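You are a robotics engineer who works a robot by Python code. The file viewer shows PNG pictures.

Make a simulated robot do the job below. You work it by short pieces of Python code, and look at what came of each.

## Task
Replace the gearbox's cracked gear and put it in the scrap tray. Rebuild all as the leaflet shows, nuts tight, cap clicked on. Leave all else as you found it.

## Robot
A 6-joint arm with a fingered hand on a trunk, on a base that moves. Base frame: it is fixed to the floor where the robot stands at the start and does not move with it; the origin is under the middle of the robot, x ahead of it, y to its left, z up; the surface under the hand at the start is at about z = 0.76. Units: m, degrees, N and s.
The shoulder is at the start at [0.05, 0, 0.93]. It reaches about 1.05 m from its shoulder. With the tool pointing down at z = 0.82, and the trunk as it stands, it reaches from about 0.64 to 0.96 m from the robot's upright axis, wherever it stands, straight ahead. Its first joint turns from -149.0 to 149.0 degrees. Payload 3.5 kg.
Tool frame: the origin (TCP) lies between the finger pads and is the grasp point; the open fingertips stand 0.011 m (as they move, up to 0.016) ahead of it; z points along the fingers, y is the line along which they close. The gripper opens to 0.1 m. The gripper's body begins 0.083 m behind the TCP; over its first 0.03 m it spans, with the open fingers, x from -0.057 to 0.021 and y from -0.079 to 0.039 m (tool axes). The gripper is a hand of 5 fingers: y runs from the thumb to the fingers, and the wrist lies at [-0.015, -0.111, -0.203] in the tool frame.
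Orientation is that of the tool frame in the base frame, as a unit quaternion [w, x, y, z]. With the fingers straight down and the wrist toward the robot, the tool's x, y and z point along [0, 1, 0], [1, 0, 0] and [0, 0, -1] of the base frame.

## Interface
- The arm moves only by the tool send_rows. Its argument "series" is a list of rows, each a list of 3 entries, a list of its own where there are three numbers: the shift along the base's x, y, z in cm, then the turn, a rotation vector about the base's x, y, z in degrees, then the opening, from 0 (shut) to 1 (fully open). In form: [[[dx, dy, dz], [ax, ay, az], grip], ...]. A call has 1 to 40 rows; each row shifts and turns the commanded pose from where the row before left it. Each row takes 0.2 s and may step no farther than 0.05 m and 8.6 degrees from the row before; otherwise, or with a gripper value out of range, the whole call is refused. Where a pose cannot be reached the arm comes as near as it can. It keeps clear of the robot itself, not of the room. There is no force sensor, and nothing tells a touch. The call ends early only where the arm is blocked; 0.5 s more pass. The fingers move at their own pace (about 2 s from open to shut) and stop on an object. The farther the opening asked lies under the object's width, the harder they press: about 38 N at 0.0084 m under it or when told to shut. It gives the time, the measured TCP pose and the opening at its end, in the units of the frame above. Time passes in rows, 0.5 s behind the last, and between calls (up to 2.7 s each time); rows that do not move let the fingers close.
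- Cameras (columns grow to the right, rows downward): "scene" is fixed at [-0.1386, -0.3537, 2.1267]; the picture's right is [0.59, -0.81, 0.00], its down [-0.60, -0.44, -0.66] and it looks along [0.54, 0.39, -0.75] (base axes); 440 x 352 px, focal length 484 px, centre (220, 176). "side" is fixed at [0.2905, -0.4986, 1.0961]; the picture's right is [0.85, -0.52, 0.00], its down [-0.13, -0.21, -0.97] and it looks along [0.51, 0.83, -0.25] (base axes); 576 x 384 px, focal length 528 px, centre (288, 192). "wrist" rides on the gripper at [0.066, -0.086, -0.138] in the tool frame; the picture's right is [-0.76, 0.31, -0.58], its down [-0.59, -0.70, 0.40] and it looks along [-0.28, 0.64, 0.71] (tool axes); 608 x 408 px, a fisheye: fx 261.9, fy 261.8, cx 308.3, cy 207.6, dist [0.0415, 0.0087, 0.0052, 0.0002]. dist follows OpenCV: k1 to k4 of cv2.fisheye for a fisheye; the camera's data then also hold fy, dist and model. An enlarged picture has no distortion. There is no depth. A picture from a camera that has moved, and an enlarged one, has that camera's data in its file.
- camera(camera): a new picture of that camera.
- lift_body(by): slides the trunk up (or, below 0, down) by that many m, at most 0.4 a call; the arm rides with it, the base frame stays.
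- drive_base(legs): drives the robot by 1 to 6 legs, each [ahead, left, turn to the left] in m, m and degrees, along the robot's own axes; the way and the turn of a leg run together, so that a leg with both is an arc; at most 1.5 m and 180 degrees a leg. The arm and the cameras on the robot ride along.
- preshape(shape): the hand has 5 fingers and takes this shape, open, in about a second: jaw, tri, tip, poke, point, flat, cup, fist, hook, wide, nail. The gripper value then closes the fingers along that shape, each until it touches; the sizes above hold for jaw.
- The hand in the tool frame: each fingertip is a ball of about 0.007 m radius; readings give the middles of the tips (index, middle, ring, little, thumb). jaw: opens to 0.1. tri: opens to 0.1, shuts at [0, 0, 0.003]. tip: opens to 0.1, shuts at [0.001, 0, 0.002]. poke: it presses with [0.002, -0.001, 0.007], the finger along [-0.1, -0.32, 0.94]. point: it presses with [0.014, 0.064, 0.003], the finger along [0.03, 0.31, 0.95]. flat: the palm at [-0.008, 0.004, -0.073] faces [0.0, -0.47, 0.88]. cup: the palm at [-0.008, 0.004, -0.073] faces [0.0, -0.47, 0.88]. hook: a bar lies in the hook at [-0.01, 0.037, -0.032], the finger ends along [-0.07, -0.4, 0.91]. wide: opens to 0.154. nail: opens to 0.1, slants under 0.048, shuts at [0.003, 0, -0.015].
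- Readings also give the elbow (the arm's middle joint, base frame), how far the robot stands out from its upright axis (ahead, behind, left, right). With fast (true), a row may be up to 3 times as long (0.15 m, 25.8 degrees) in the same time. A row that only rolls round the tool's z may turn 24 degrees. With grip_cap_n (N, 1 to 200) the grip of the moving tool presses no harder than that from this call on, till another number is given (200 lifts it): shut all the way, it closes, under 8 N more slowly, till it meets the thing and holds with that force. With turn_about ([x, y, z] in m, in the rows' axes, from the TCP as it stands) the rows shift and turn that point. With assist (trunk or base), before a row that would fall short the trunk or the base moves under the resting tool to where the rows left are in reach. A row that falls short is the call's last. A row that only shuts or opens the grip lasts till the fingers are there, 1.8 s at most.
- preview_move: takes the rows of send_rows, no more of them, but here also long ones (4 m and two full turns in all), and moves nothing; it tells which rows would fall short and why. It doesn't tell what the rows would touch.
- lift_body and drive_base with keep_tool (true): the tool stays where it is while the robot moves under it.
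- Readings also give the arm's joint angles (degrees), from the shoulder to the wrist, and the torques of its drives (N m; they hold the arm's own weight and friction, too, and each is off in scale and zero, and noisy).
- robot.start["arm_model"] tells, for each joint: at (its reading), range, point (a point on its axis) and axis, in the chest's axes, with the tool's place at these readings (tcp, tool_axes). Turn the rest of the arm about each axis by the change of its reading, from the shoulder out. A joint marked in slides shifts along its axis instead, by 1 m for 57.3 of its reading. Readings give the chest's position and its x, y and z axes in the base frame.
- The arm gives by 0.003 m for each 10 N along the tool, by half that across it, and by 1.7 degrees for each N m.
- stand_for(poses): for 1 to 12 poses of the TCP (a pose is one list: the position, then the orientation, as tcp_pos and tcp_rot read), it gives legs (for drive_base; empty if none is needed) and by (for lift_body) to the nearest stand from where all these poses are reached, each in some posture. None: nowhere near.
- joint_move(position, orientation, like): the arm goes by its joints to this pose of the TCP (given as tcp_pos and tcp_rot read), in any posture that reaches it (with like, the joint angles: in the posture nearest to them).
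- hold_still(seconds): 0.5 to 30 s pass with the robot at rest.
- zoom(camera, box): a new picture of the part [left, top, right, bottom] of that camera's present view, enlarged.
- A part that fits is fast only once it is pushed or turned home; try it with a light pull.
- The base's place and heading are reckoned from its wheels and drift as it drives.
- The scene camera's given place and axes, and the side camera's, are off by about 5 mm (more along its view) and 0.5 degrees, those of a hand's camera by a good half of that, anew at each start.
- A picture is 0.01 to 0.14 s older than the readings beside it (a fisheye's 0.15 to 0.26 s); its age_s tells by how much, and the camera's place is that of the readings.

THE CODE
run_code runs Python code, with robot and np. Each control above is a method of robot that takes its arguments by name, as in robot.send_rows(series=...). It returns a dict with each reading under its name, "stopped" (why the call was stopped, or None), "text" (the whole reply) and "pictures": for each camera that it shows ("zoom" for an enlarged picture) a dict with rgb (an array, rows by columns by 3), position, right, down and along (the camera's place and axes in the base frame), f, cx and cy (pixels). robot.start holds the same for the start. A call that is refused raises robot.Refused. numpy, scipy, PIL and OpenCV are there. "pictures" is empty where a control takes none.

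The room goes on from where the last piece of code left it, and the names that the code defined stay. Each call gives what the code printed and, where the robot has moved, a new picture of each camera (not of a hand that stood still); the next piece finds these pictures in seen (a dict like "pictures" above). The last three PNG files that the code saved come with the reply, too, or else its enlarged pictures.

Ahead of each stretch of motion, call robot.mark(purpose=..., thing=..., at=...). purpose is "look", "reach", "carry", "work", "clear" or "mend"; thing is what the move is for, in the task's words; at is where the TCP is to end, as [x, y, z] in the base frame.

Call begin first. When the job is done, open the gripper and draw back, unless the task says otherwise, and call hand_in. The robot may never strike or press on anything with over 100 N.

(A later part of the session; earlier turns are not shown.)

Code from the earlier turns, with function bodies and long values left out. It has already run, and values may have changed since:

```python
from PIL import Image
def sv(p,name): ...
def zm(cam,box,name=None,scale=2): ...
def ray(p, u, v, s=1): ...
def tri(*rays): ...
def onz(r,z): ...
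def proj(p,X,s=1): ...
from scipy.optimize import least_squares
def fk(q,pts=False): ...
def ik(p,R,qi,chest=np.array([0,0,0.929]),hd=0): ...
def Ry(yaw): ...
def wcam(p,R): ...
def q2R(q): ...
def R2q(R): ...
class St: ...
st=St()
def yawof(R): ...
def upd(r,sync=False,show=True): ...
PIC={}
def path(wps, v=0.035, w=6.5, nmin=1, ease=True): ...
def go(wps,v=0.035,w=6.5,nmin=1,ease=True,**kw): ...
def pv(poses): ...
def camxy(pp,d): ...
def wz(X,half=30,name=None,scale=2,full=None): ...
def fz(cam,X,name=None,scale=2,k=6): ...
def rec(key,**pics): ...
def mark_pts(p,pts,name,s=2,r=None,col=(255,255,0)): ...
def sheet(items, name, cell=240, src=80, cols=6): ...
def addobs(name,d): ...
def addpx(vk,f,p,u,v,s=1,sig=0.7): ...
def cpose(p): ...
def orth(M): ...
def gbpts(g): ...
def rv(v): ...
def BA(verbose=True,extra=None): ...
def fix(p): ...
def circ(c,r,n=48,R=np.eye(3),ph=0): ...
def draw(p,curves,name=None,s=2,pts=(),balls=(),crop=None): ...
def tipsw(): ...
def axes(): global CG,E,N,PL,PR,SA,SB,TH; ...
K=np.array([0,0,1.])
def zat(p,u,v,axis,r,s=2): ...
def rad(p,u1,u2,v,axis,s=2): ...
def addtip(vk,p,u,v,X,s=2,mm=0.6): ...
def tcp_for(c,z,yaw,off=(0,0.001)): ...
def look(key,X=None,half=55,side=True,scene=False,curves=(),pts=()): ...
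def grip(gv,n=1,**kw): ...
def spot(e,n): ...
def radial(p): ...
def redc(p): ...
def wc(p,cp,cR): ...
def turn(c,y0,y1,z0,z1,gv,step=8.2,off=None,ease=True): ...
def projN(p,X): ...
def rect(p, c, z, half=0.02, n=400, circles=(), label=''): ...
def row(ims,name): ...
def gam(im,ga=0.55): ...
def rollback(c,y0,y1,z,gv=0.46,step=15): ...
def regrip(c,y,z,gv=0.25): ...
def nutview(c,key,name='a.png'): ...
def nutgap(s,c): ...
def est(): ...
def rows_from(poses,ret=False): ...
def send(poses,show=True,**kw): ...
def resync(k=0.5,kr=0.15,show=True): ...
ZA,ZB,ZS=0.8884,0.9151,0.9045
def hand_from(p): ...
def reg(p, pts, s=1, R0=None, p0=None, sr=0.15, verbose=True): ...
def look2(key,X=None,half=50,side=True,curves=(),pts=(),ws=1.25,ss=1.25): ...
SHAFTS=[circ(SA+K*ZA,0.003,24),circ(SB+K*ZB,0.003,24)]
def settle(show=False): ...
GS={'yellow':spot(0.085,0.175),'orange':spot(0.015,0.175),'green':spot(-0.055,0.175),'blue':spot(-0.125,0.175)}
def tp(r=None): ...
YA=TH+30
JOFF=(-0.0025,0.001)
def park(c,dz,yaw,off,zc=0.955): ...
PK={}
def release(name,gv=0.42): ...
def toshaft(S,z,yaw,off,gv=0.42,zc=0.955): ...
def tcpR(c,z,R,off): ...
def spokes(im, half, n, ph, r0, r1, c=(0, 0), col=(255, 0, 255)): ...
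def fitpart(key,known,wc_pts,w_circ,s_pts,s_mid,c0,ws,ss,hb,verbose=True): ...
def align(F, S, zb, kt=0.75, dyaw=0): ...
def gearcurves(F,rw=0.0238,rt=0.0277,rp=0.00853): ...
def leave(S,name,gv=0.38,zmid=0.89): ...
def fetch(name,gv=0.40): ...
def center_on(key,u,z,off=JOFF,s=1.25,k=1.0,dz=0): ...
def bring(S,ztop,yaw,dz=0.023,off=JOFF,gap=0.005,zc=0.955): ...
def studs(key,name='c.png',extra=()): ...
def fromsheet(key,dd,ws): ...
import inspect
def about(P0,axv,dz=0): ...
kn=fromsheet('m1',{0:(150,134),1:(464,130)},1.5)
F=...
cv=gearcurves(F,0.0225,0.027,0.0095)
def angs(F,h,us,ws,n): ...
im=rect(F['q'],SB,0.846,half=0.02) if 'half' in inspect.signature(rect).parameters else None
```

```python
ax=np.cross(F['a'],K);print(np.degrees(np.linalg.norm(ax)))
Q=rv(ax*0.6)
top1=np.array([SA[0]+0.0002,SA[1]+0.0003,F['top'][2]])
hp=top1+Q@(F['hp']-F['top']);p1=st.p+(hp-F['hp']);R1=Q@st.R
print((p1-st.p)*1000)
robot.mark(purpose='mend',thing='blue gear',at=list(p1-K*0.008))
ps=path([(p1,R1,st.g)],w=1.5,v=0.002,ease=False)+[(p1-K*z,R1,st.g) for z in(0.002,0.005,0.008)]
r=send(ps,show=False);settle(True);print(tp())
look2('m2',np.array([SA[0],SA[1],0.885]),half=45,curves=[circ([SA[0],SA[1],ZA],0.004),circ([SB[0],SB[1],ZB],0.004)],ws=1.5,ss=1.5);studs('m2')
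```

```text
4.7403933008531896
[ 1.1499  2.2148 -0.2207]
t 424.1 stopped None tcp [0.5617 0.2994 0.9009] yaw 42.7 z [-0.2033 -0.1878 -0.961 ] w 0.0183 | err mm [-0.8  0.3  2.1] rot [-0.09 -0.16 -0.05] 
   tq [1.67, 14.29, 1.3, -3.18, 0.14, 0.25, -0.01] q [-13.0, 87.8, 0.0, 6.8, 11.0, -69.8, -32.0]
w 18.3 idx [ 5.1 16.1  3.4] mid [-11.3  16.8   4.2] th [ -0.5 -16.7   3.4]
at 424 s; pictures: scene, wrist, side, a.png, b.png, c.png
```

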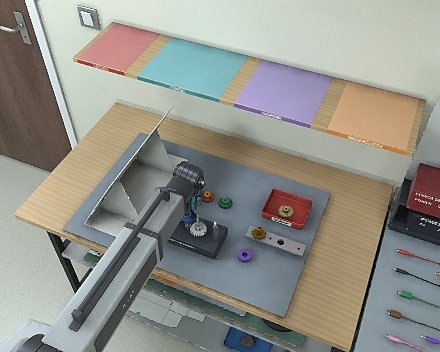

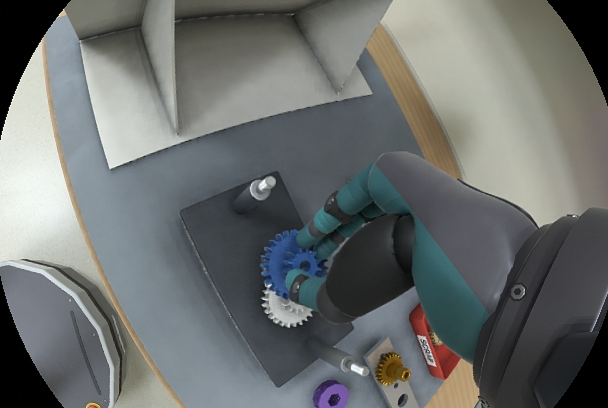

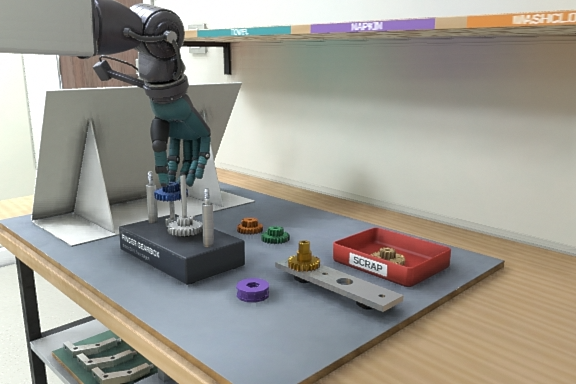

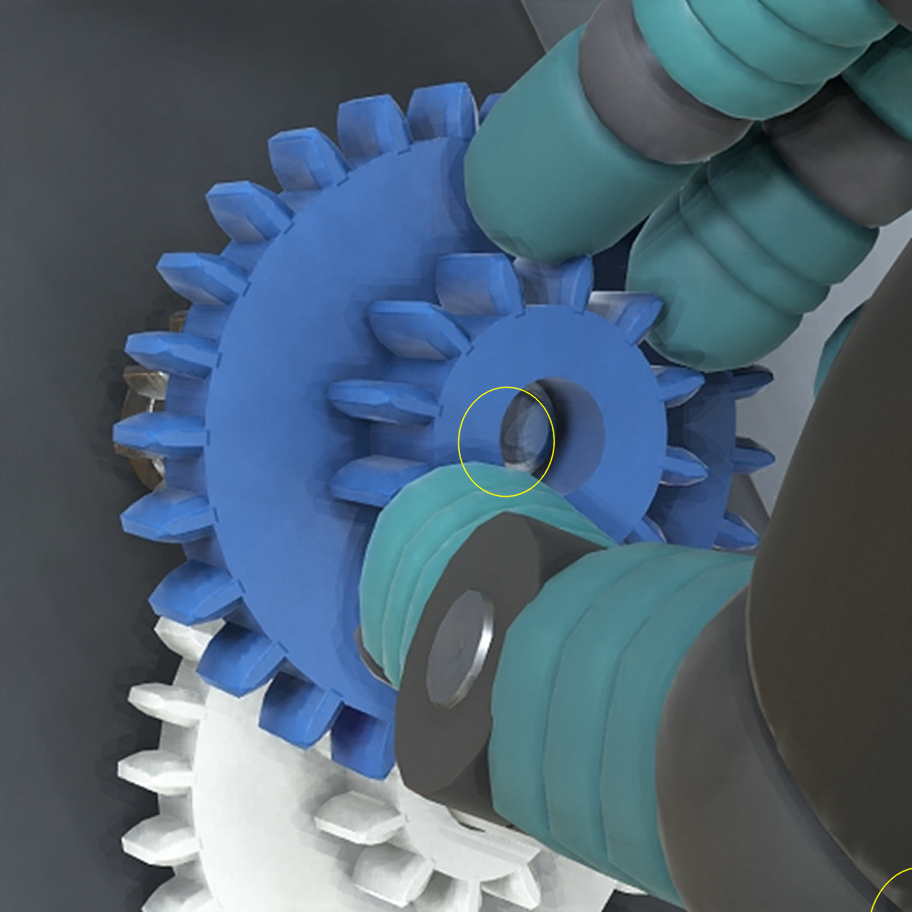

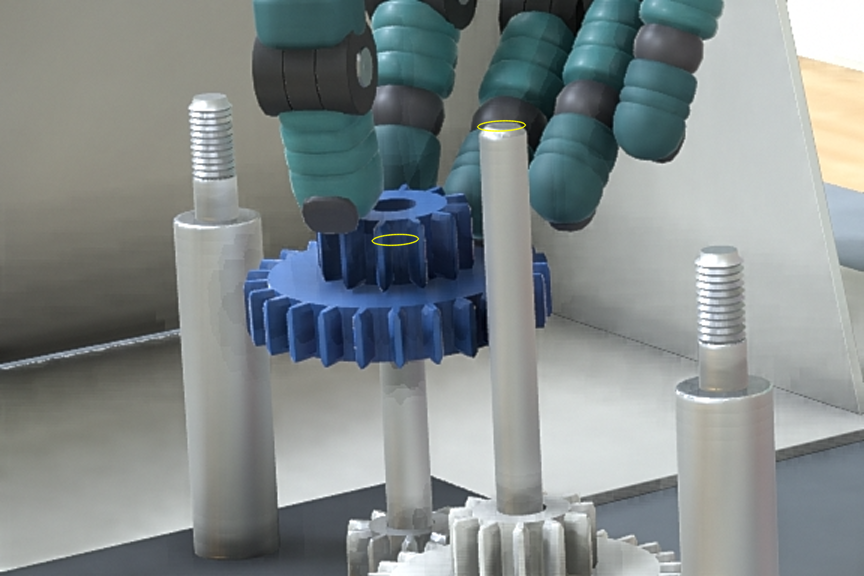

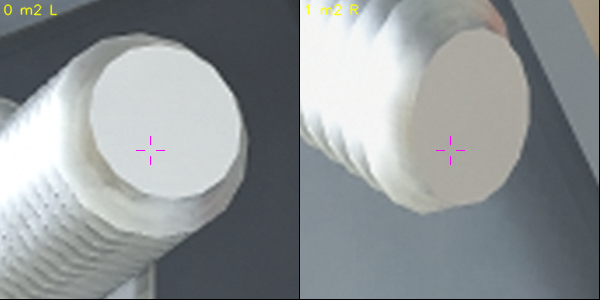

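```python
kn=fromsheet('m2',{0:(166,120),1:(471,117)},1.5)
F=fitpart('m2',kn,[(0,(552,436))],[(0.012,0.0225,[(207,410),(228,290),(268,235),(315,188),(375,153),(208,480),(228,555),(260,625),(735,420),(731,490)])],[(0,(394,205))],[],np.array([SA[0],SA[1],0.895]),1.5,1.5,0.022)
print(F['top']-[SA[0],SA[1],0])
phB=angs(F,0.012,[(208,437),(217,357),(243,284),(288,222),(213,517),(239,592),(736,383),(735,458)],1.5,25)
angs(F,0,[(441,411),(467,346),(524,308),(663,388),(664,465)],1.5,12)
cv=gearcurves(F,0.0225,0.027,0.0095)
im=rect(F['q'],F['top']-F['a']*0.012,F['top'][2]-0.012,half=0.032,n=700)
Image.fromarray(spokes(im,0.032,25,phB,0.021,0.029)).save('a.png')
```

```text
hand-cmd [-0.63 -0.97 -0.68] [-0.02 -0.09 -0.13] | top [0.5617 0.2925 0.8948] bottom [0.5627 0.2941 0.8728] tilt deg [-2.48 -4.03] sd [0.12 0.16 0.16] [0.64 1.1 ] 
res [-0.8 -0.3 -0.4  0.3  0.1 -1.2 -1.   3.5  1.4  0.8 -0.5 -0.9 -1.3  0.9
 -1.   1.5 -1.5  0.5]
[-0.0002 -0.0005  0.8948]
[[153.9, 22.1], [139.0, 22.2], [124.6, 22.4], [109.9, 22.2], [168.7, 22.4], [-176.4, 22.7], [-21.7, 22.5], [-36.8, 22.6]] tooth nearest -90: -91.7
[[140.3, 9.0], [109.5, 9.4], [77.3, 9.4], [-8.9, 9.6], [-42.8, 9.6]] tooth nearest -90: -100.9
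at 424 s; pictures: a.png
```

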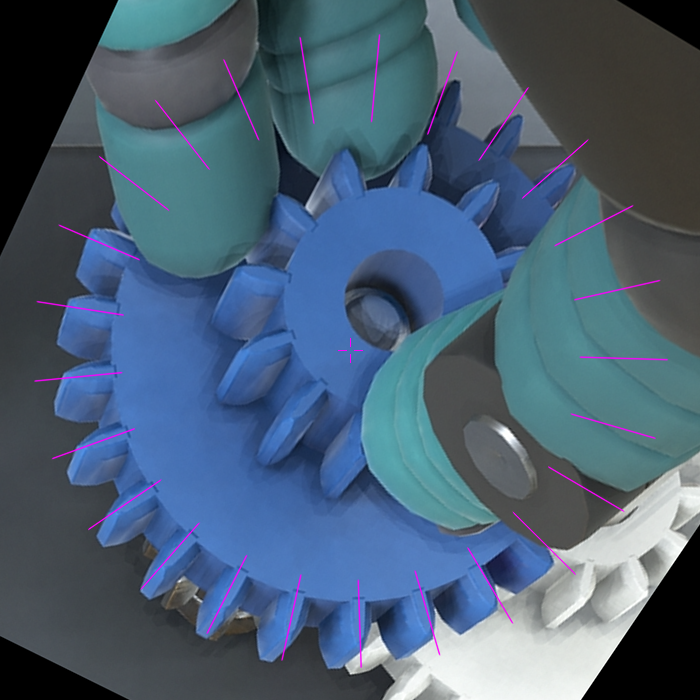

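```python
def spin(S,deg,dz,p=None,R=None,dp=np.zeros(3)):
    p=st.p if p is None else p;R=st.R if R is None else R
    Q=rv(K*np.radians(deg));c=np.array([S[0],S[1],0]);return c+Q@(p+dp-c)-dp+K*dz,Q@R
p1,R1=spin(SA,2.8,-0.02,dp=F['dp']);p1=p1+[0.0002,0.0004,0]
robot.mark(purpose='carry',thing='blue gear',at=list(p1-K*0.0178))
ps=path([(p1,R1,st.g),(p1-K*0.0098,R1,st.g)],v=0.006)
r=send(ps,show=False);settle(True);print(tp())
look2('m3',np.array([SA[0],SA[1],0.855]),half=45,curves=[circ([SA[0],SA[1],ZA],0.004),circ([SA[0],SA[1],0.865],0.0095)],ws=1.5,ss=1.5)
```

```text
t 426.5 stopped None tcp [0.5625 0.2987 0.8689] yaw 45.2 z [-0.1941 -0.2007 -0.9602] w 0.0188 | err mm [ 0.1 -0.8 -0.1] rot [-0.33 -0.21 -0.33] 
   tq [0.84, 14.71, 1.34, -4.11, 0.31, 0.46, -0.01] q [-13.0, 84.9, 0.0, 7.1, 11.8, -67.4, -35.4]
w 18.8 idx [ 6.4 16.2  4. ] mid [-11.   15.7   2.8] th [ -0.5 -16.7   3.4]
at 426 s; pictures: scene, wrist, side, a.png, b.png
```

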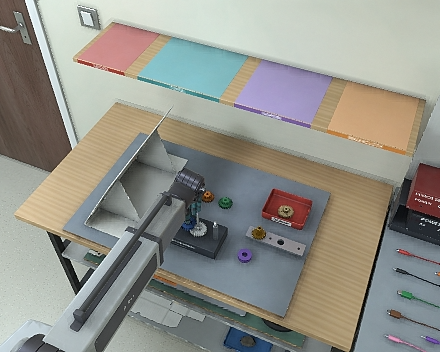

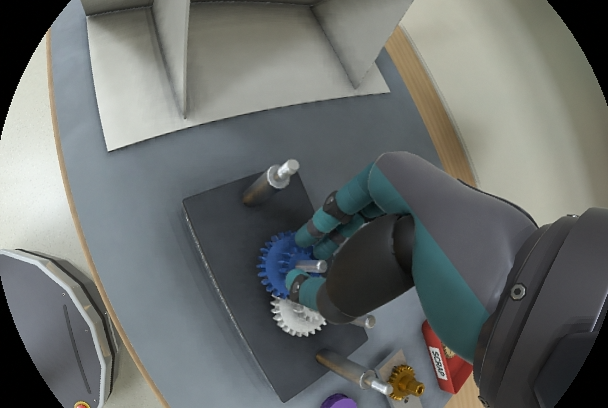

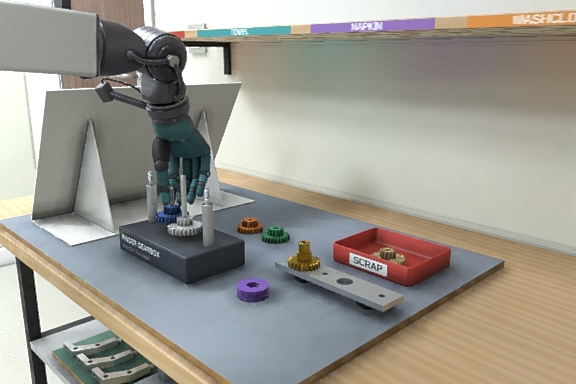

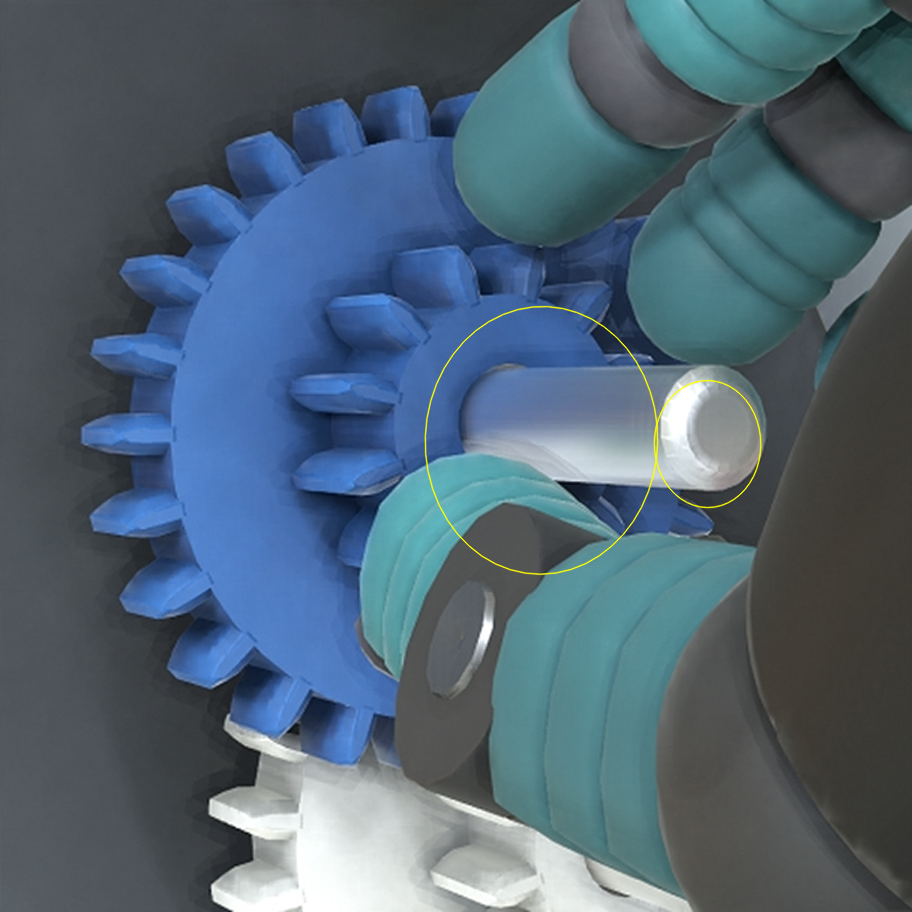

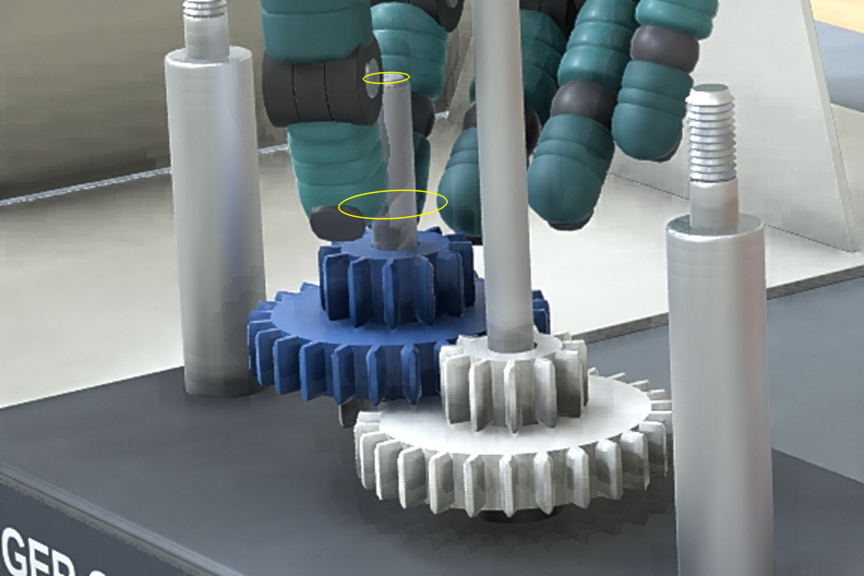

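```python
print({k:(v['p'].round(4),round(yawof(v['R']),1)) for k,v in PK.items()}, GS['green'], tcp_for(GS['green'],0.7937,YA,JOFF)[0])
s=PIC['m3']['s'];draw(s,[circ([SA[0],SA[1],0.857],0.0095),circ([SA[0],SA[1],0.845],0.0225),circ([SB[0],SB[1],0.846],0.0085)],'c.png',s=1.5)
gv=0.42
robot.mark(purpose='clear',thing='blue gear',at=[SA[0],SA[1],0.93])
p0,R0=tcp_for(SA,0.897,YA,JOFF)
send([(st.p+K*0.001,st.R,0.30)]+[(st.p+K*0.004,st.R,gv)],show=False)
r=send(path([(p0,R0,gv),(p0+K*0.022,R0,gv)],v=0.02,w=5,ease=False),show=False)
p,R=tcp_for(GS['green'],0.7937,YA,JOFF);p[:2]=PK['green']['p'][:2];a=st.p.copy();d=p-a;d[2]=0
robot.mark(purpose='reach',thing='green gear',at=list(p))
w0=a+d*0.02;w0[2]=0.936;w1=a+d*0.2;w1[2]=0.948;w2=a+d*0.65;w2[2]=0.93;w3=p-d*0.02;w3[2]=0.86
r=send(path([(w0,R,gv),(w1,R,gv),(w2,R,gv),(w3,R,gv),(p+K*0.02,R,gv),(p+K*0.007,R,gv),(p+K*0.003,R,gv)],v=0.038),show=False);settle(True)
G=GS['green'];print(tp())
look2('g0',G*[1,1,0]+K*0.788,half=50,curves=[circ([G[0],G[1],0.7932],0.0042),circ([G[0],G[1],0.7932],0.0105),circ([G[0],G[1],0.7812],0.0215)],ws=1.5,ss=1.5)
```

```text
{'orange': (array([0.7275, 0.3445, 0.7942]), np.float64(42.7)), 'green': (array([0.743 , 0.2762, 0.7945]), np.float64(42.7)), 'blue': (array([0.7585, 0.2079, 0.7945]), np.float64(42.7))} [0.7454 0.2751 0.    ] [0.743  0.2762 0.7937]
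t 431.6 stopped None tcp [0.7438 0.2755 0.7971] yaw 42.7 z [ 0.001  -0.0026 -1.    ] w 0.0436 | err mm [ 0.8 -0.7  0.4] rot [-0.15 -0.06 -0.03] 
   tq [1.1, 18.1, 1.26, -6.65, 0.46, 0.58, 0.04] q [-5.7, 78.4, 0.0, 14.8, 27.8, -50.9, -49.6]
w 43.6 idx [ 6.7 27.9  4.2] mid [-11.4  28.    3.3] th [ -0.5 -29.    3.7]
at 432 s; pictures: scene, wrist, side, c.png, a.png, b.png
```

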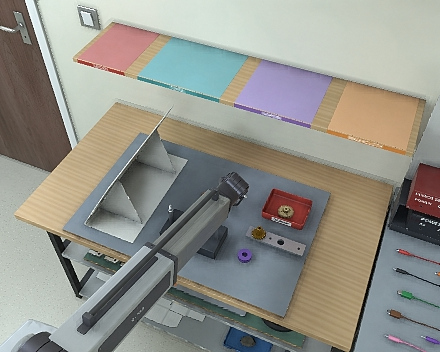

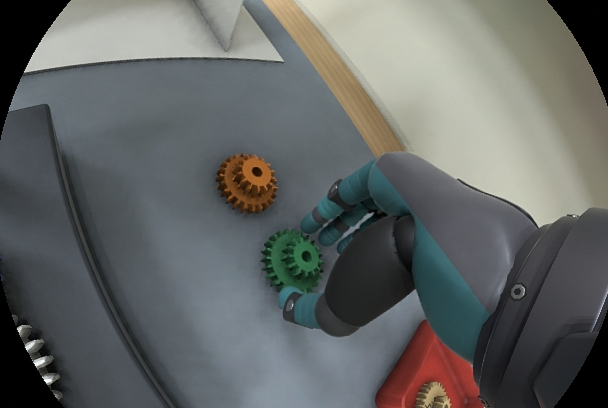

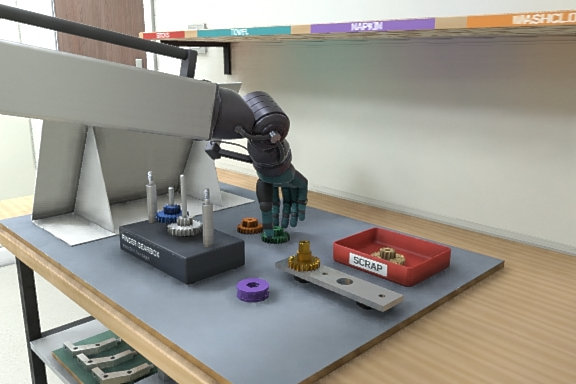

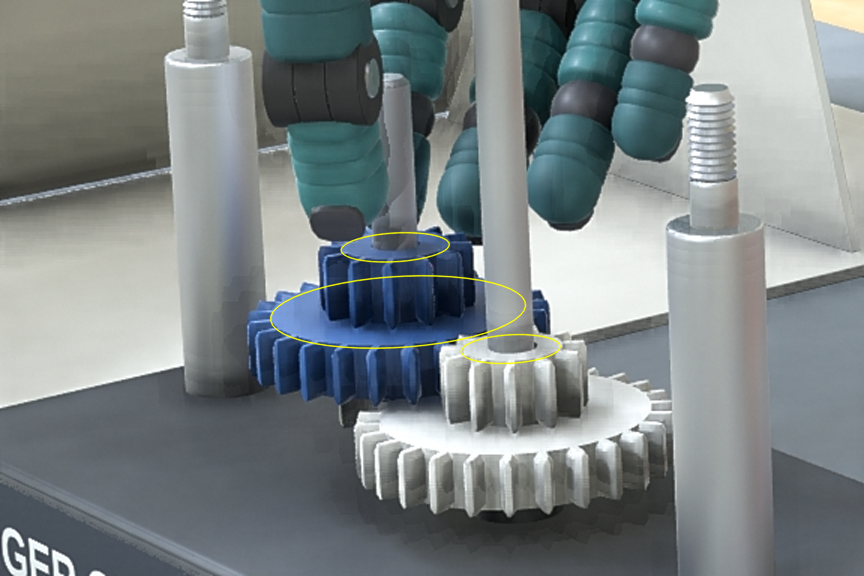

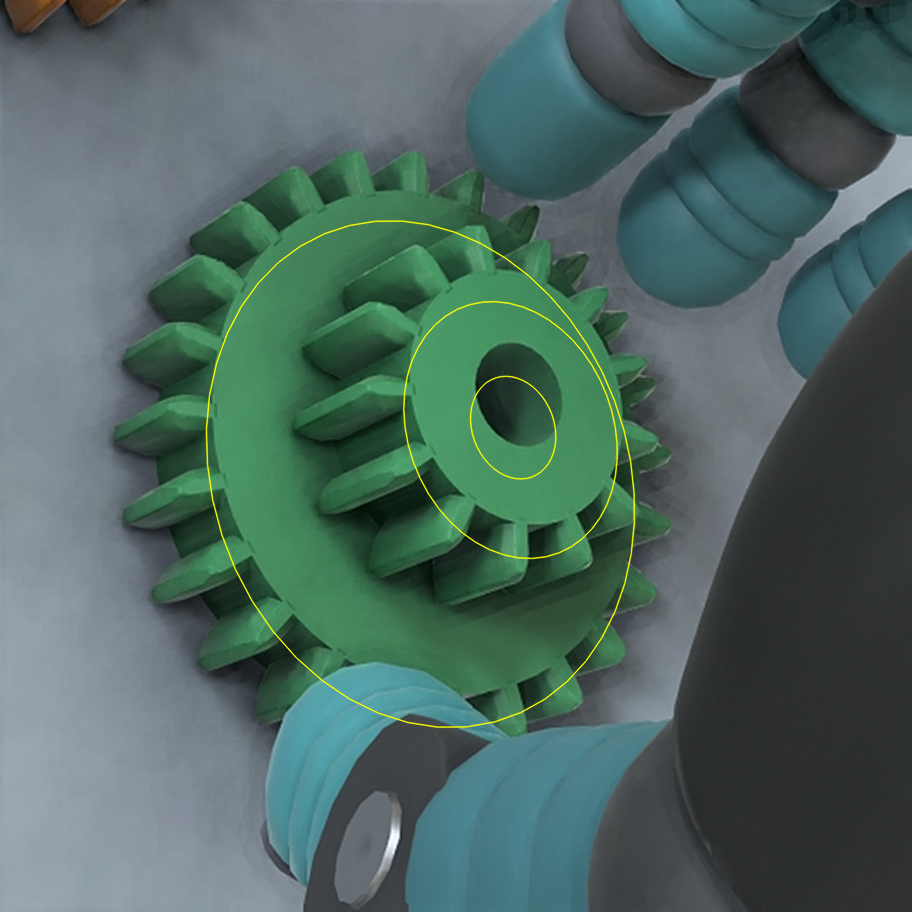

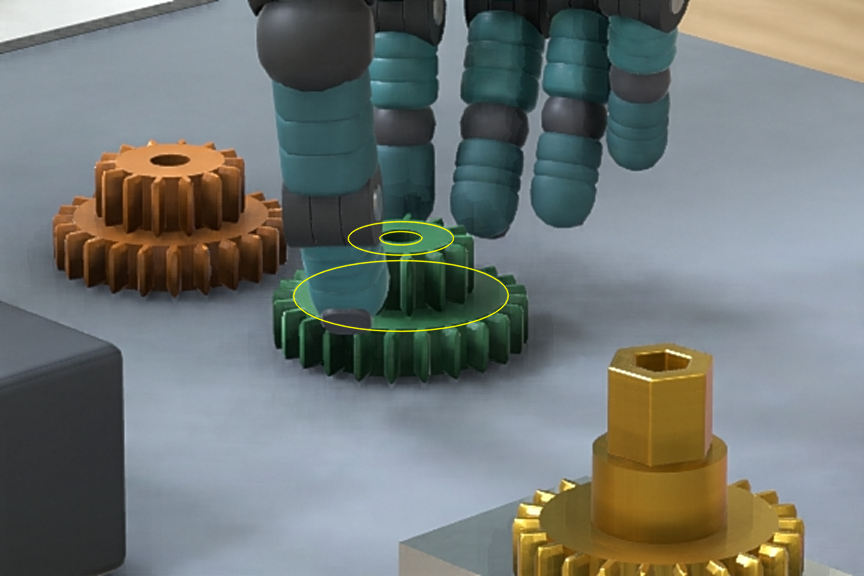

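```python
def fitlevel(key,c0,ctr,circs,ws,zs=0.003):
    d=PIC[key];q=fix(wc(d['w'],d['cp'],d['cR']))
    def f(x):
        c=c0+x;r=[]
        for h,u in ctr: r+=list((proj(q,c-K*h,ws)-u)/ws)
        for h,rr,us in circs:
            for u in us: r.append((np.linalg.norm(onz(ray(q,*u,ws),c[2]-h)-(c-K*h))-rr)/0.00015)
        return np.r_[r,x[2]/zs]
    so=least_squares(f,np.zeros(3),x_scale=1e-3);c=c0+so.x
    print('shift',(so.x*1000).round(2),'in tool',(d['cR'].T@(c-d['cp'])*1000).round(2),'res',so.fun.round(1));return q,c
c0=np.array([G[0],G[1],0.7932])
q,c=fitlevel('g0',c0,[(0,(519,395))],[(0.012,0.0215,[(215,440),(222,335),(265,260),(330,208),(400,192),(230,520),(275,600),(330,650),(520,682),(590,638),(625,570)]),(0,0.0105,[(413,370),(440,292),(500,268),(620,400),(608,480),(540,523),(470,500),(425,435)])],1.5)
draw(q,[circ(c,0.0042),circ(c,0.0105),circ(c-K*0.012,0.0215)],'a.png',s=1.5)
print(est()[0]-st.p)
t=np.array(st.r['fingertips']);draw(PIC['g0']['s'],[],'b.png',s=1.5,balls=[st.p+st.R@x for x in t])
```

```text
shift [0.78 2.1  1.17] in tool [-1.46  2.97  2.36] res [ 0.5  0.6 -0.2 -0.  -2.9 -1.9  0.1  2.6  2.5  0.4 -1.2  1.8 -0.2 -1.7
  1.1  1.8 -1.  -0.9 -1.7 -0.6 -1.9  0.4]
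[-0.0004 -0.0012  0.0002]
at 432 s; pictures: a.png, b.png
```

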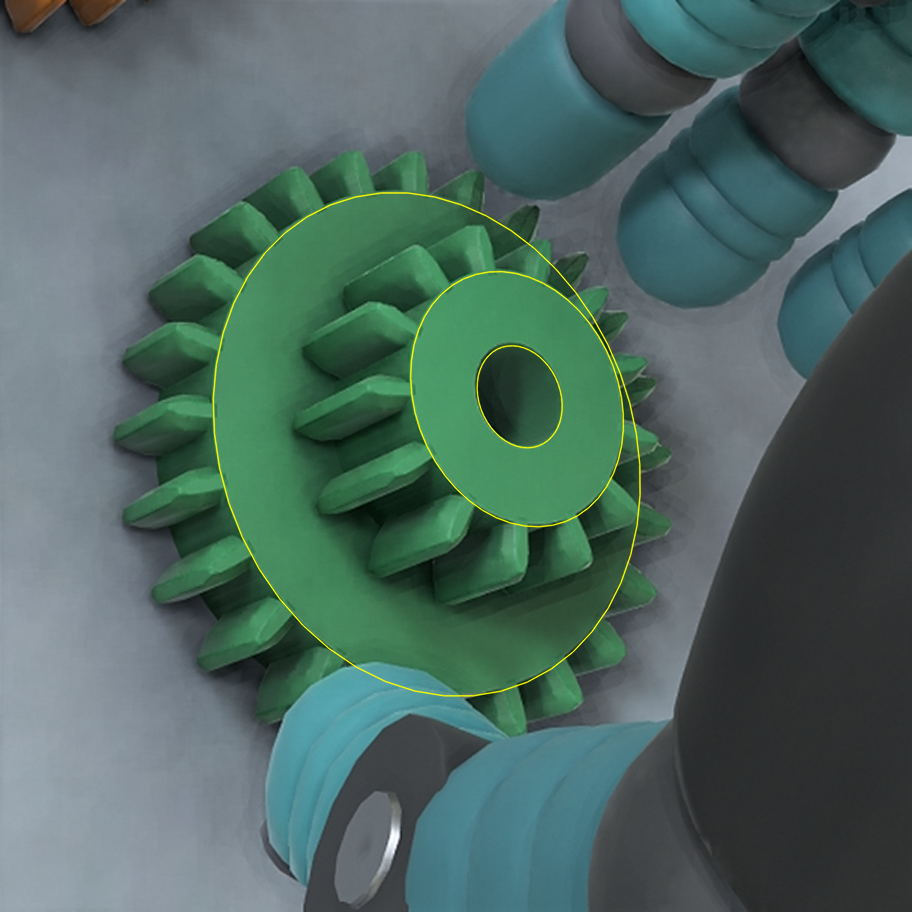

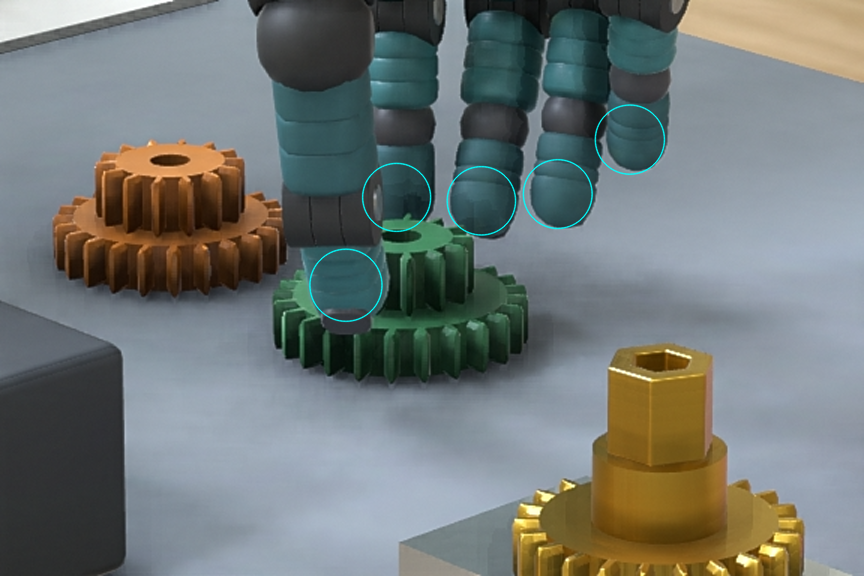

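```python
t=st.R.T@(c-st.p);e=st.R@np.array([t[0]-JOFF[0],t[1]-JOFF[1],0]);e[2]=0
p1=st.p+e*1.1;p1[2]=0.7941
robot.mark(purpose='reach',thing='green gear',at=list(p1))
send([(p1+K*0.0012,st.R,0.40),(p1,st.R,0.34),(p1,st.R,0.27),(p1,st.R,0.20)],show=False,grip_cap_n=10);settle(True);print(tp())
look2('g1',G*[1,1,0]+K*0.788,half=50,ws=1.5,ss=1.5)
cg=st.p+st.R@np.array([JOFF[0],JOFF[1],0.0005])
draw(wc(PIC['g1']['w'],st.p,st.R),[circ(cg,0.0042),circ(cg-K*0.012,0.0215)],'a.png',s=1.5)
```

```text
t 433.8 stopped None tcp [0.7436 0.2778 0.7964] yaw 42.7 z [ 0.001  -0.0026 -1.    ] w 0.0255 | err mm [-0.2 -0.7  2.3] rot [-0.15 -0.06 -0.03] 
   tq [1.09, 17.43, 1.19, -6.27, 0.43, 0.46, 0.0] q [-5.9, 78.3, 0.0, 14.9, 27.7, -50.7, -49.5]
w 25.5 idx [ 5.6 18.3  3.3] mid [-11.2  19.2   3.5] th [  0.3 -17.4   1.7]
at 434 s; pictures: scene, wrist, side, b.png, a.png
```

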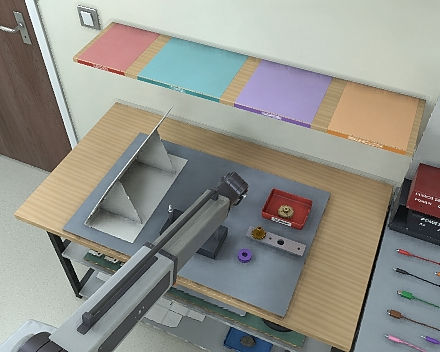

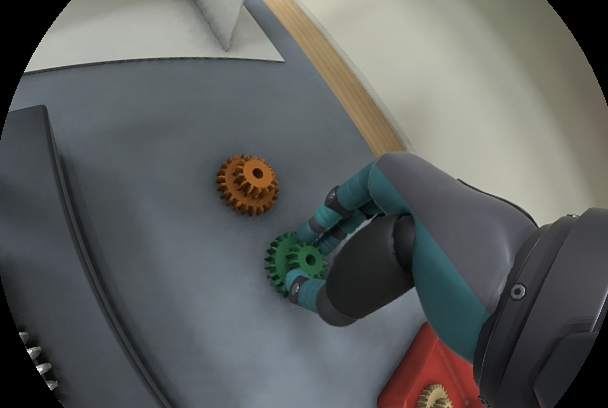

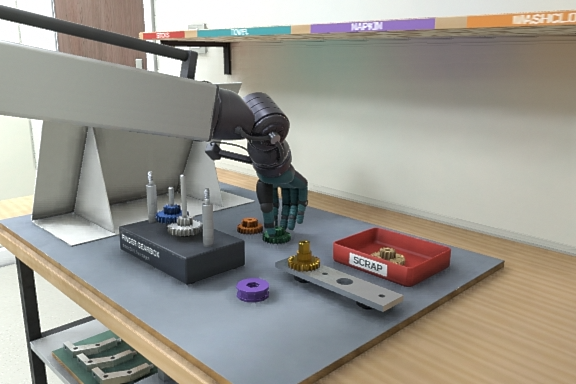

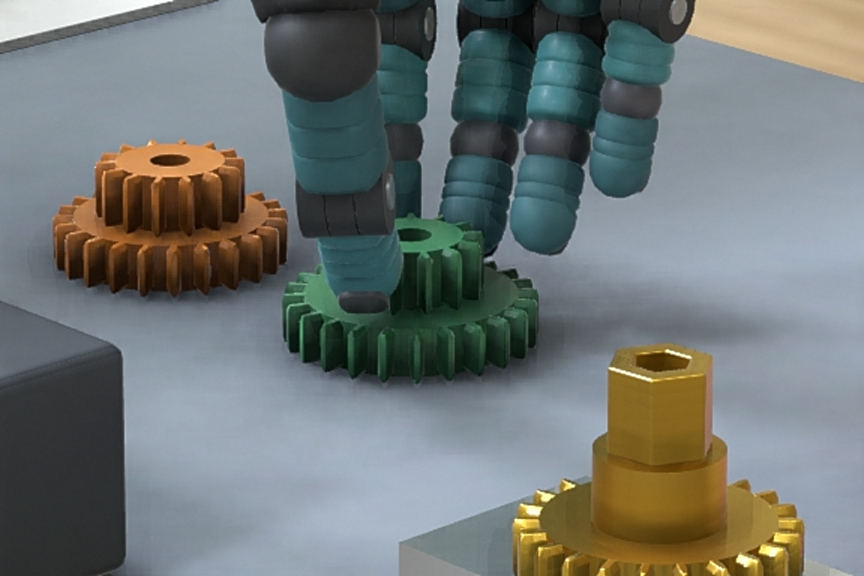

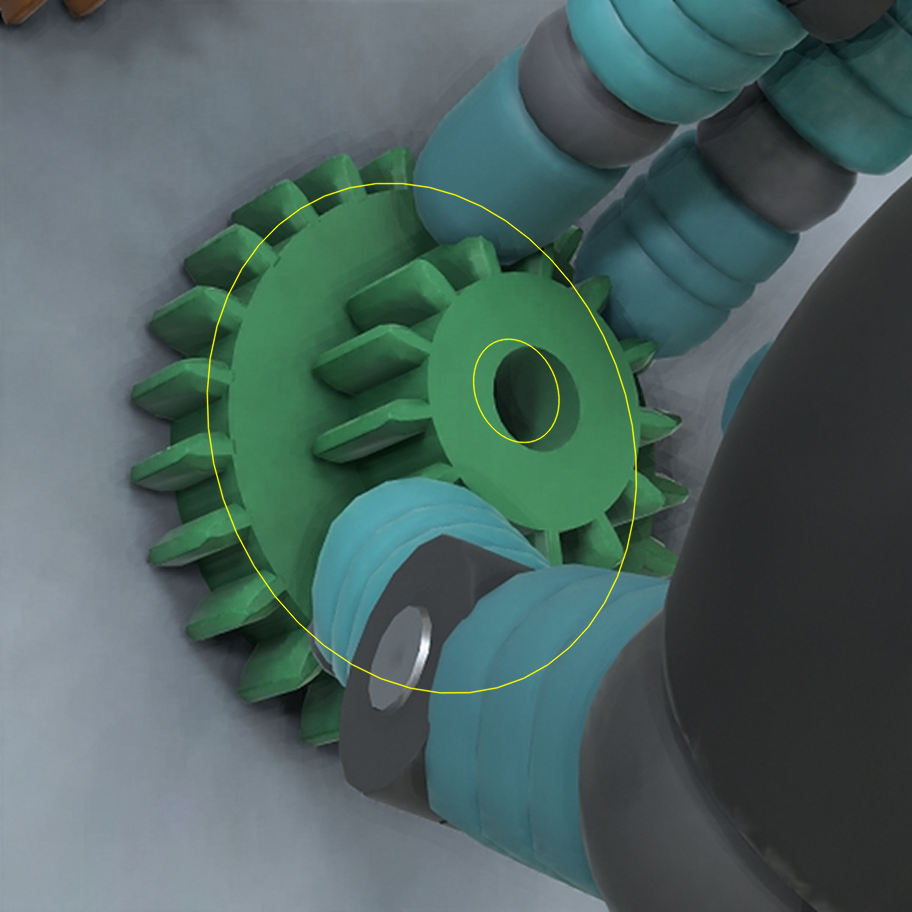

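```python
q,c1=fitlevel('g1',cg,[(0,(537,399))],[(0.012,0.0215,[(230,420),(240,320),(280,250),(345,200),(400,186),(245,510),(290,590)]),(0,0.0105,[(428,385),(445,305),(515,272),(637,400),(625,485),(570,527)])],1.5)
t=np.array(st.r['fingertips'])
dz=c1[2]-0.7932
s=PIC['g1']['s'];cc=c1-K*dz
a=draw(s,[circ(cc,0.0042),circ(cc-K*0.012,0.0215),circ(cc-K*0.012,0.017)],s=4,balls=[st.p-K*dz+st.R@x for x in t],crop=(720,480,1500,1080))
Image.fromarray(gam(a,0.7)).save('a.png')
```

```text
shift [ 1.37 -1.01  0.45] in tool [-4.17  1.32  0.05] res [-0.3 -1.9 -1.   0.6 -0.3  0.7  1.8  0.6 -1.4 -0.2  1.2 -1.2 -0.7  0.2
  0.2  0.1]
at 434 s; pictures: a.png
```

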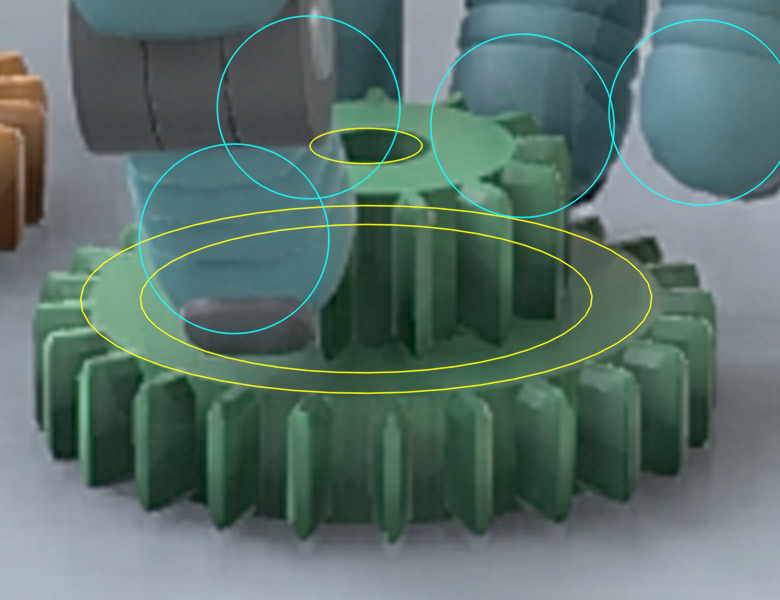

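```python
def phase(q,c,us,ws,n,near):
    out=[]
    for u in us:
        v=onz(ray(q,*u,ws),c[2])-c;out.append((np.degrees(np.arctan2(v@E,v@N)),np.linalg.norm(v)*1000))
    out=np.array(out);ph=np.degrees(np.angle(np.exp(1j*np.radians(out[:,0]-near)*n).mean())/n)+near
    print(out.round(1).tolist(),'tooth nearest %d: %.1f'%(near,ph));return ph
d=PIC['m3'];qb,_=reg(d['w'],[(np.array([SA[0],SA[1],ZA]),(724,426)),(np.array([SA[0],SA[1],0.857]),(507,421))],s=1.5,R0=d['cR'],p0=d['cp'])
pb=phase(qb,np.array([SA[0],SA[1],0.857]),[(397,396),(423,333),(477,298),(540,296),(590,328),(402,468)],1.5,12,-90)
pg=phase(q,c1-K*0.012,[(231,378),(230,449),(248,519),(243,312),(275,253),(318,210),(363,191)],1.5,24,90)
# blue pinion tooth at -90+db -> its gap at -90+db+15; the green tooth must stand at 90-(12/24)*(db+15)
want=90-0.5*((pb+90+15+15)%30-15);dy=(want-pg+7.5)%15-7.5;print('want',want,'dyaw',dy)
offG=(st.R.T@(c1-st.p))[:2];print(offG)
im=rect(qb,SA,0.857,half=0.02);im2=rect(q,c1,c1[2]-0.012,half=0.03)
row([spokes(im,0.02,12,pb,0.007,0.015),spokes(im2,0.03,24,pg,0.019,0.027)],'a.png')
```

```text
hand - cmd mm [-1.02 -0.92 -0.57] rot [-0.06 -0.08 -0.  ] res [-0.8 -0.3  0.9  0.4]
[[142.2, 9.4], [111.6, 9.7], [80.3, 9.6], [48.1, 9.8], [19.0, 10.0], [174.5, 9.3]] tooth nearest -90: -99.1
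[[140.2, 21.3], [155.4, 21.6], [170.2, 21.6], [124.9, 21.6], [108.3, 21.6], [92.1, 21.9], [78.5, 21.8]] tooth nearest 90: 94.3
want 87.04077527482323 dyaw -7.220779285173947
[-0.0042  0.0013]
at 434 s; pictures: a.png
```

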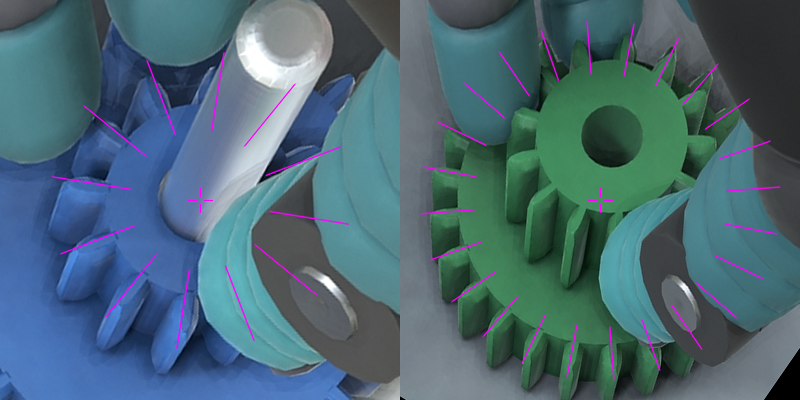

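```python
YG=YA+7.8
robot.mark(purpose='carry',thing='green gear',at=[SB[0],SB[1],0.868])
bring(SB,ZB,YG,dz=0.0222,off=offG,gap=0.004,zc=0.958)
cB=np.array([SB[0],SB[1],ZB+0.004+0.022])
look2('g2',cB-K*0.012,half=50,curves=[circ(cB,0.0042),circ(cB-K*0.012,0.0215),circ([SB[0],SB[1],ZB],0.004)],ws=1.5,ss=1.5);studs('g2')
```

```text
t 437.7 stopped None tcp [0.5654 0.2576 0.9436] yaw 50.7 z [-0.0019  0.0007 -1.    ] w 0.0169 | err mm [-0.4 -1.9  2.3] rot [0.04 0.1  0.19] 
   tq [1.11, 13.71, 1.34, -2.01, 0.57, 0.55, 0.0] q [-4.6, 89.7, 0.0, 4.4, 28.7, -65.2, -52.8]
w 16.9 idx [ 6.5 16.6  3.7] mid [-10.9  17.1   3.7] th [  0.  -17.    3.1]
at 438 s; pictures: scene, wrist, side, a.png, b.png, c.png
```

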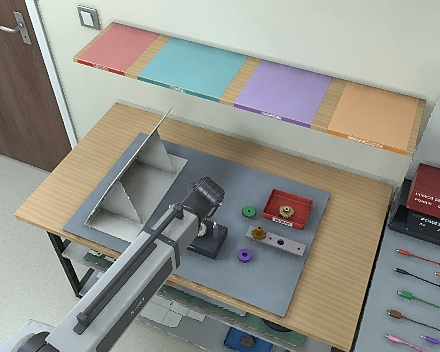

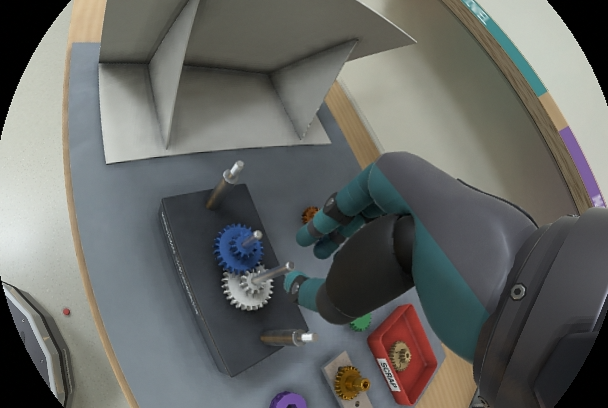

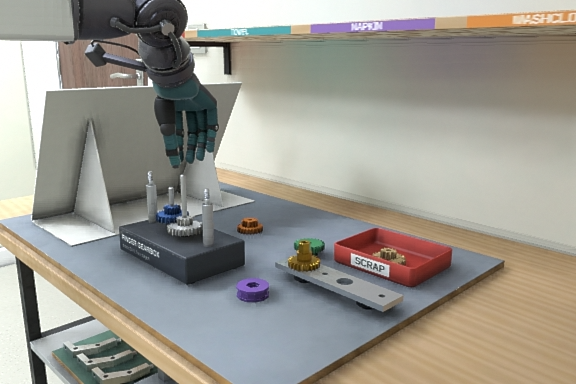

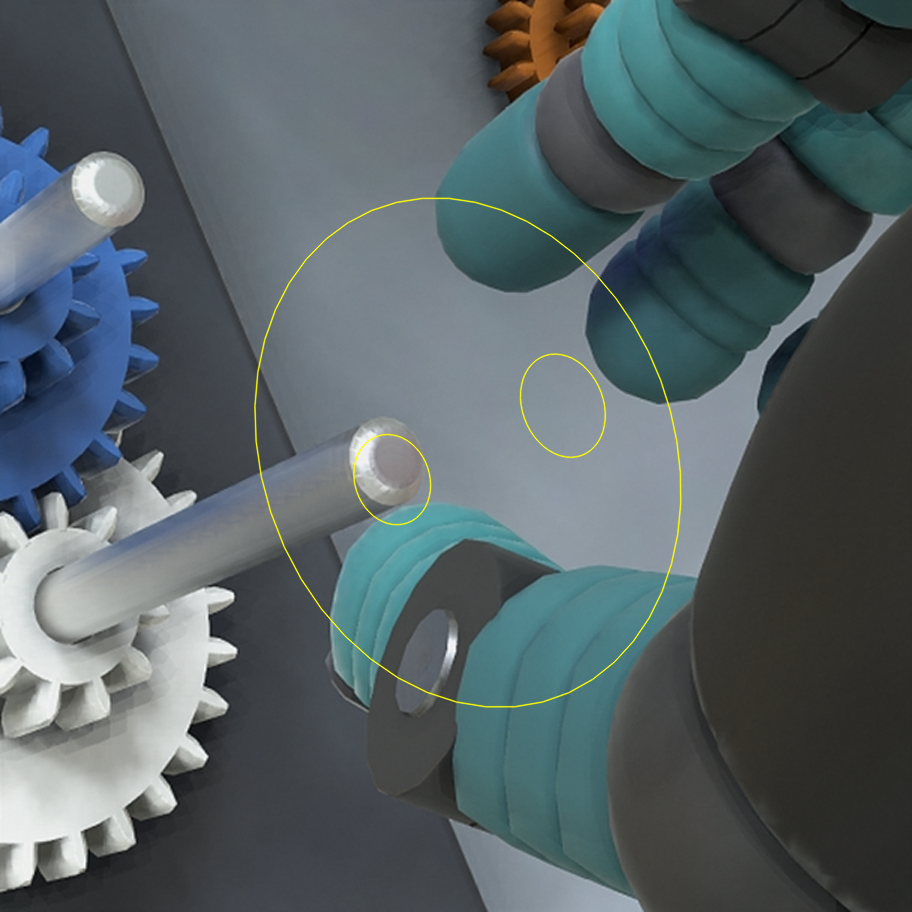

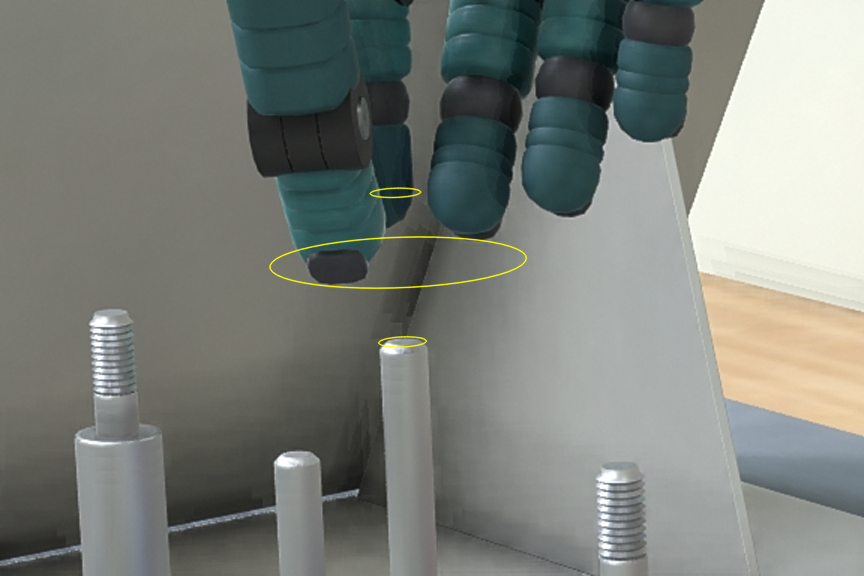

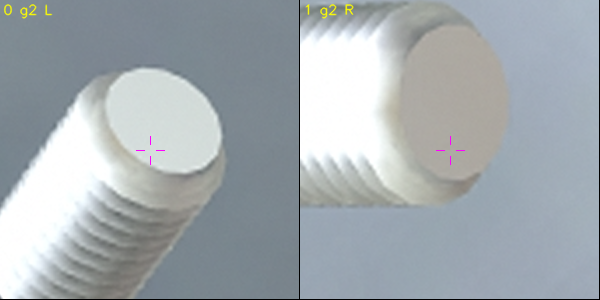

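```python
sc=robot.camera(camera='scene')['pictures']['scene'];sd=robot.camera(camera='side')['pictures']['side']
X=onz(ray(fix(sc),249,212),0.785);print(X, onz(ray(fix(sd),310,245),0.79))
s1=fz('side',X,'a.png',2);s2=fz('scene',X,'b.png',2);w=wz(X,40,'c.png',1)
rec('gf',s=s1,sc=s2,w=w)
```

```text
[0.757  0.1822 0.785 ] [0.7557 0.179  0.79  ]
at 438 s; pictures: a.png, b.png, c.png
```

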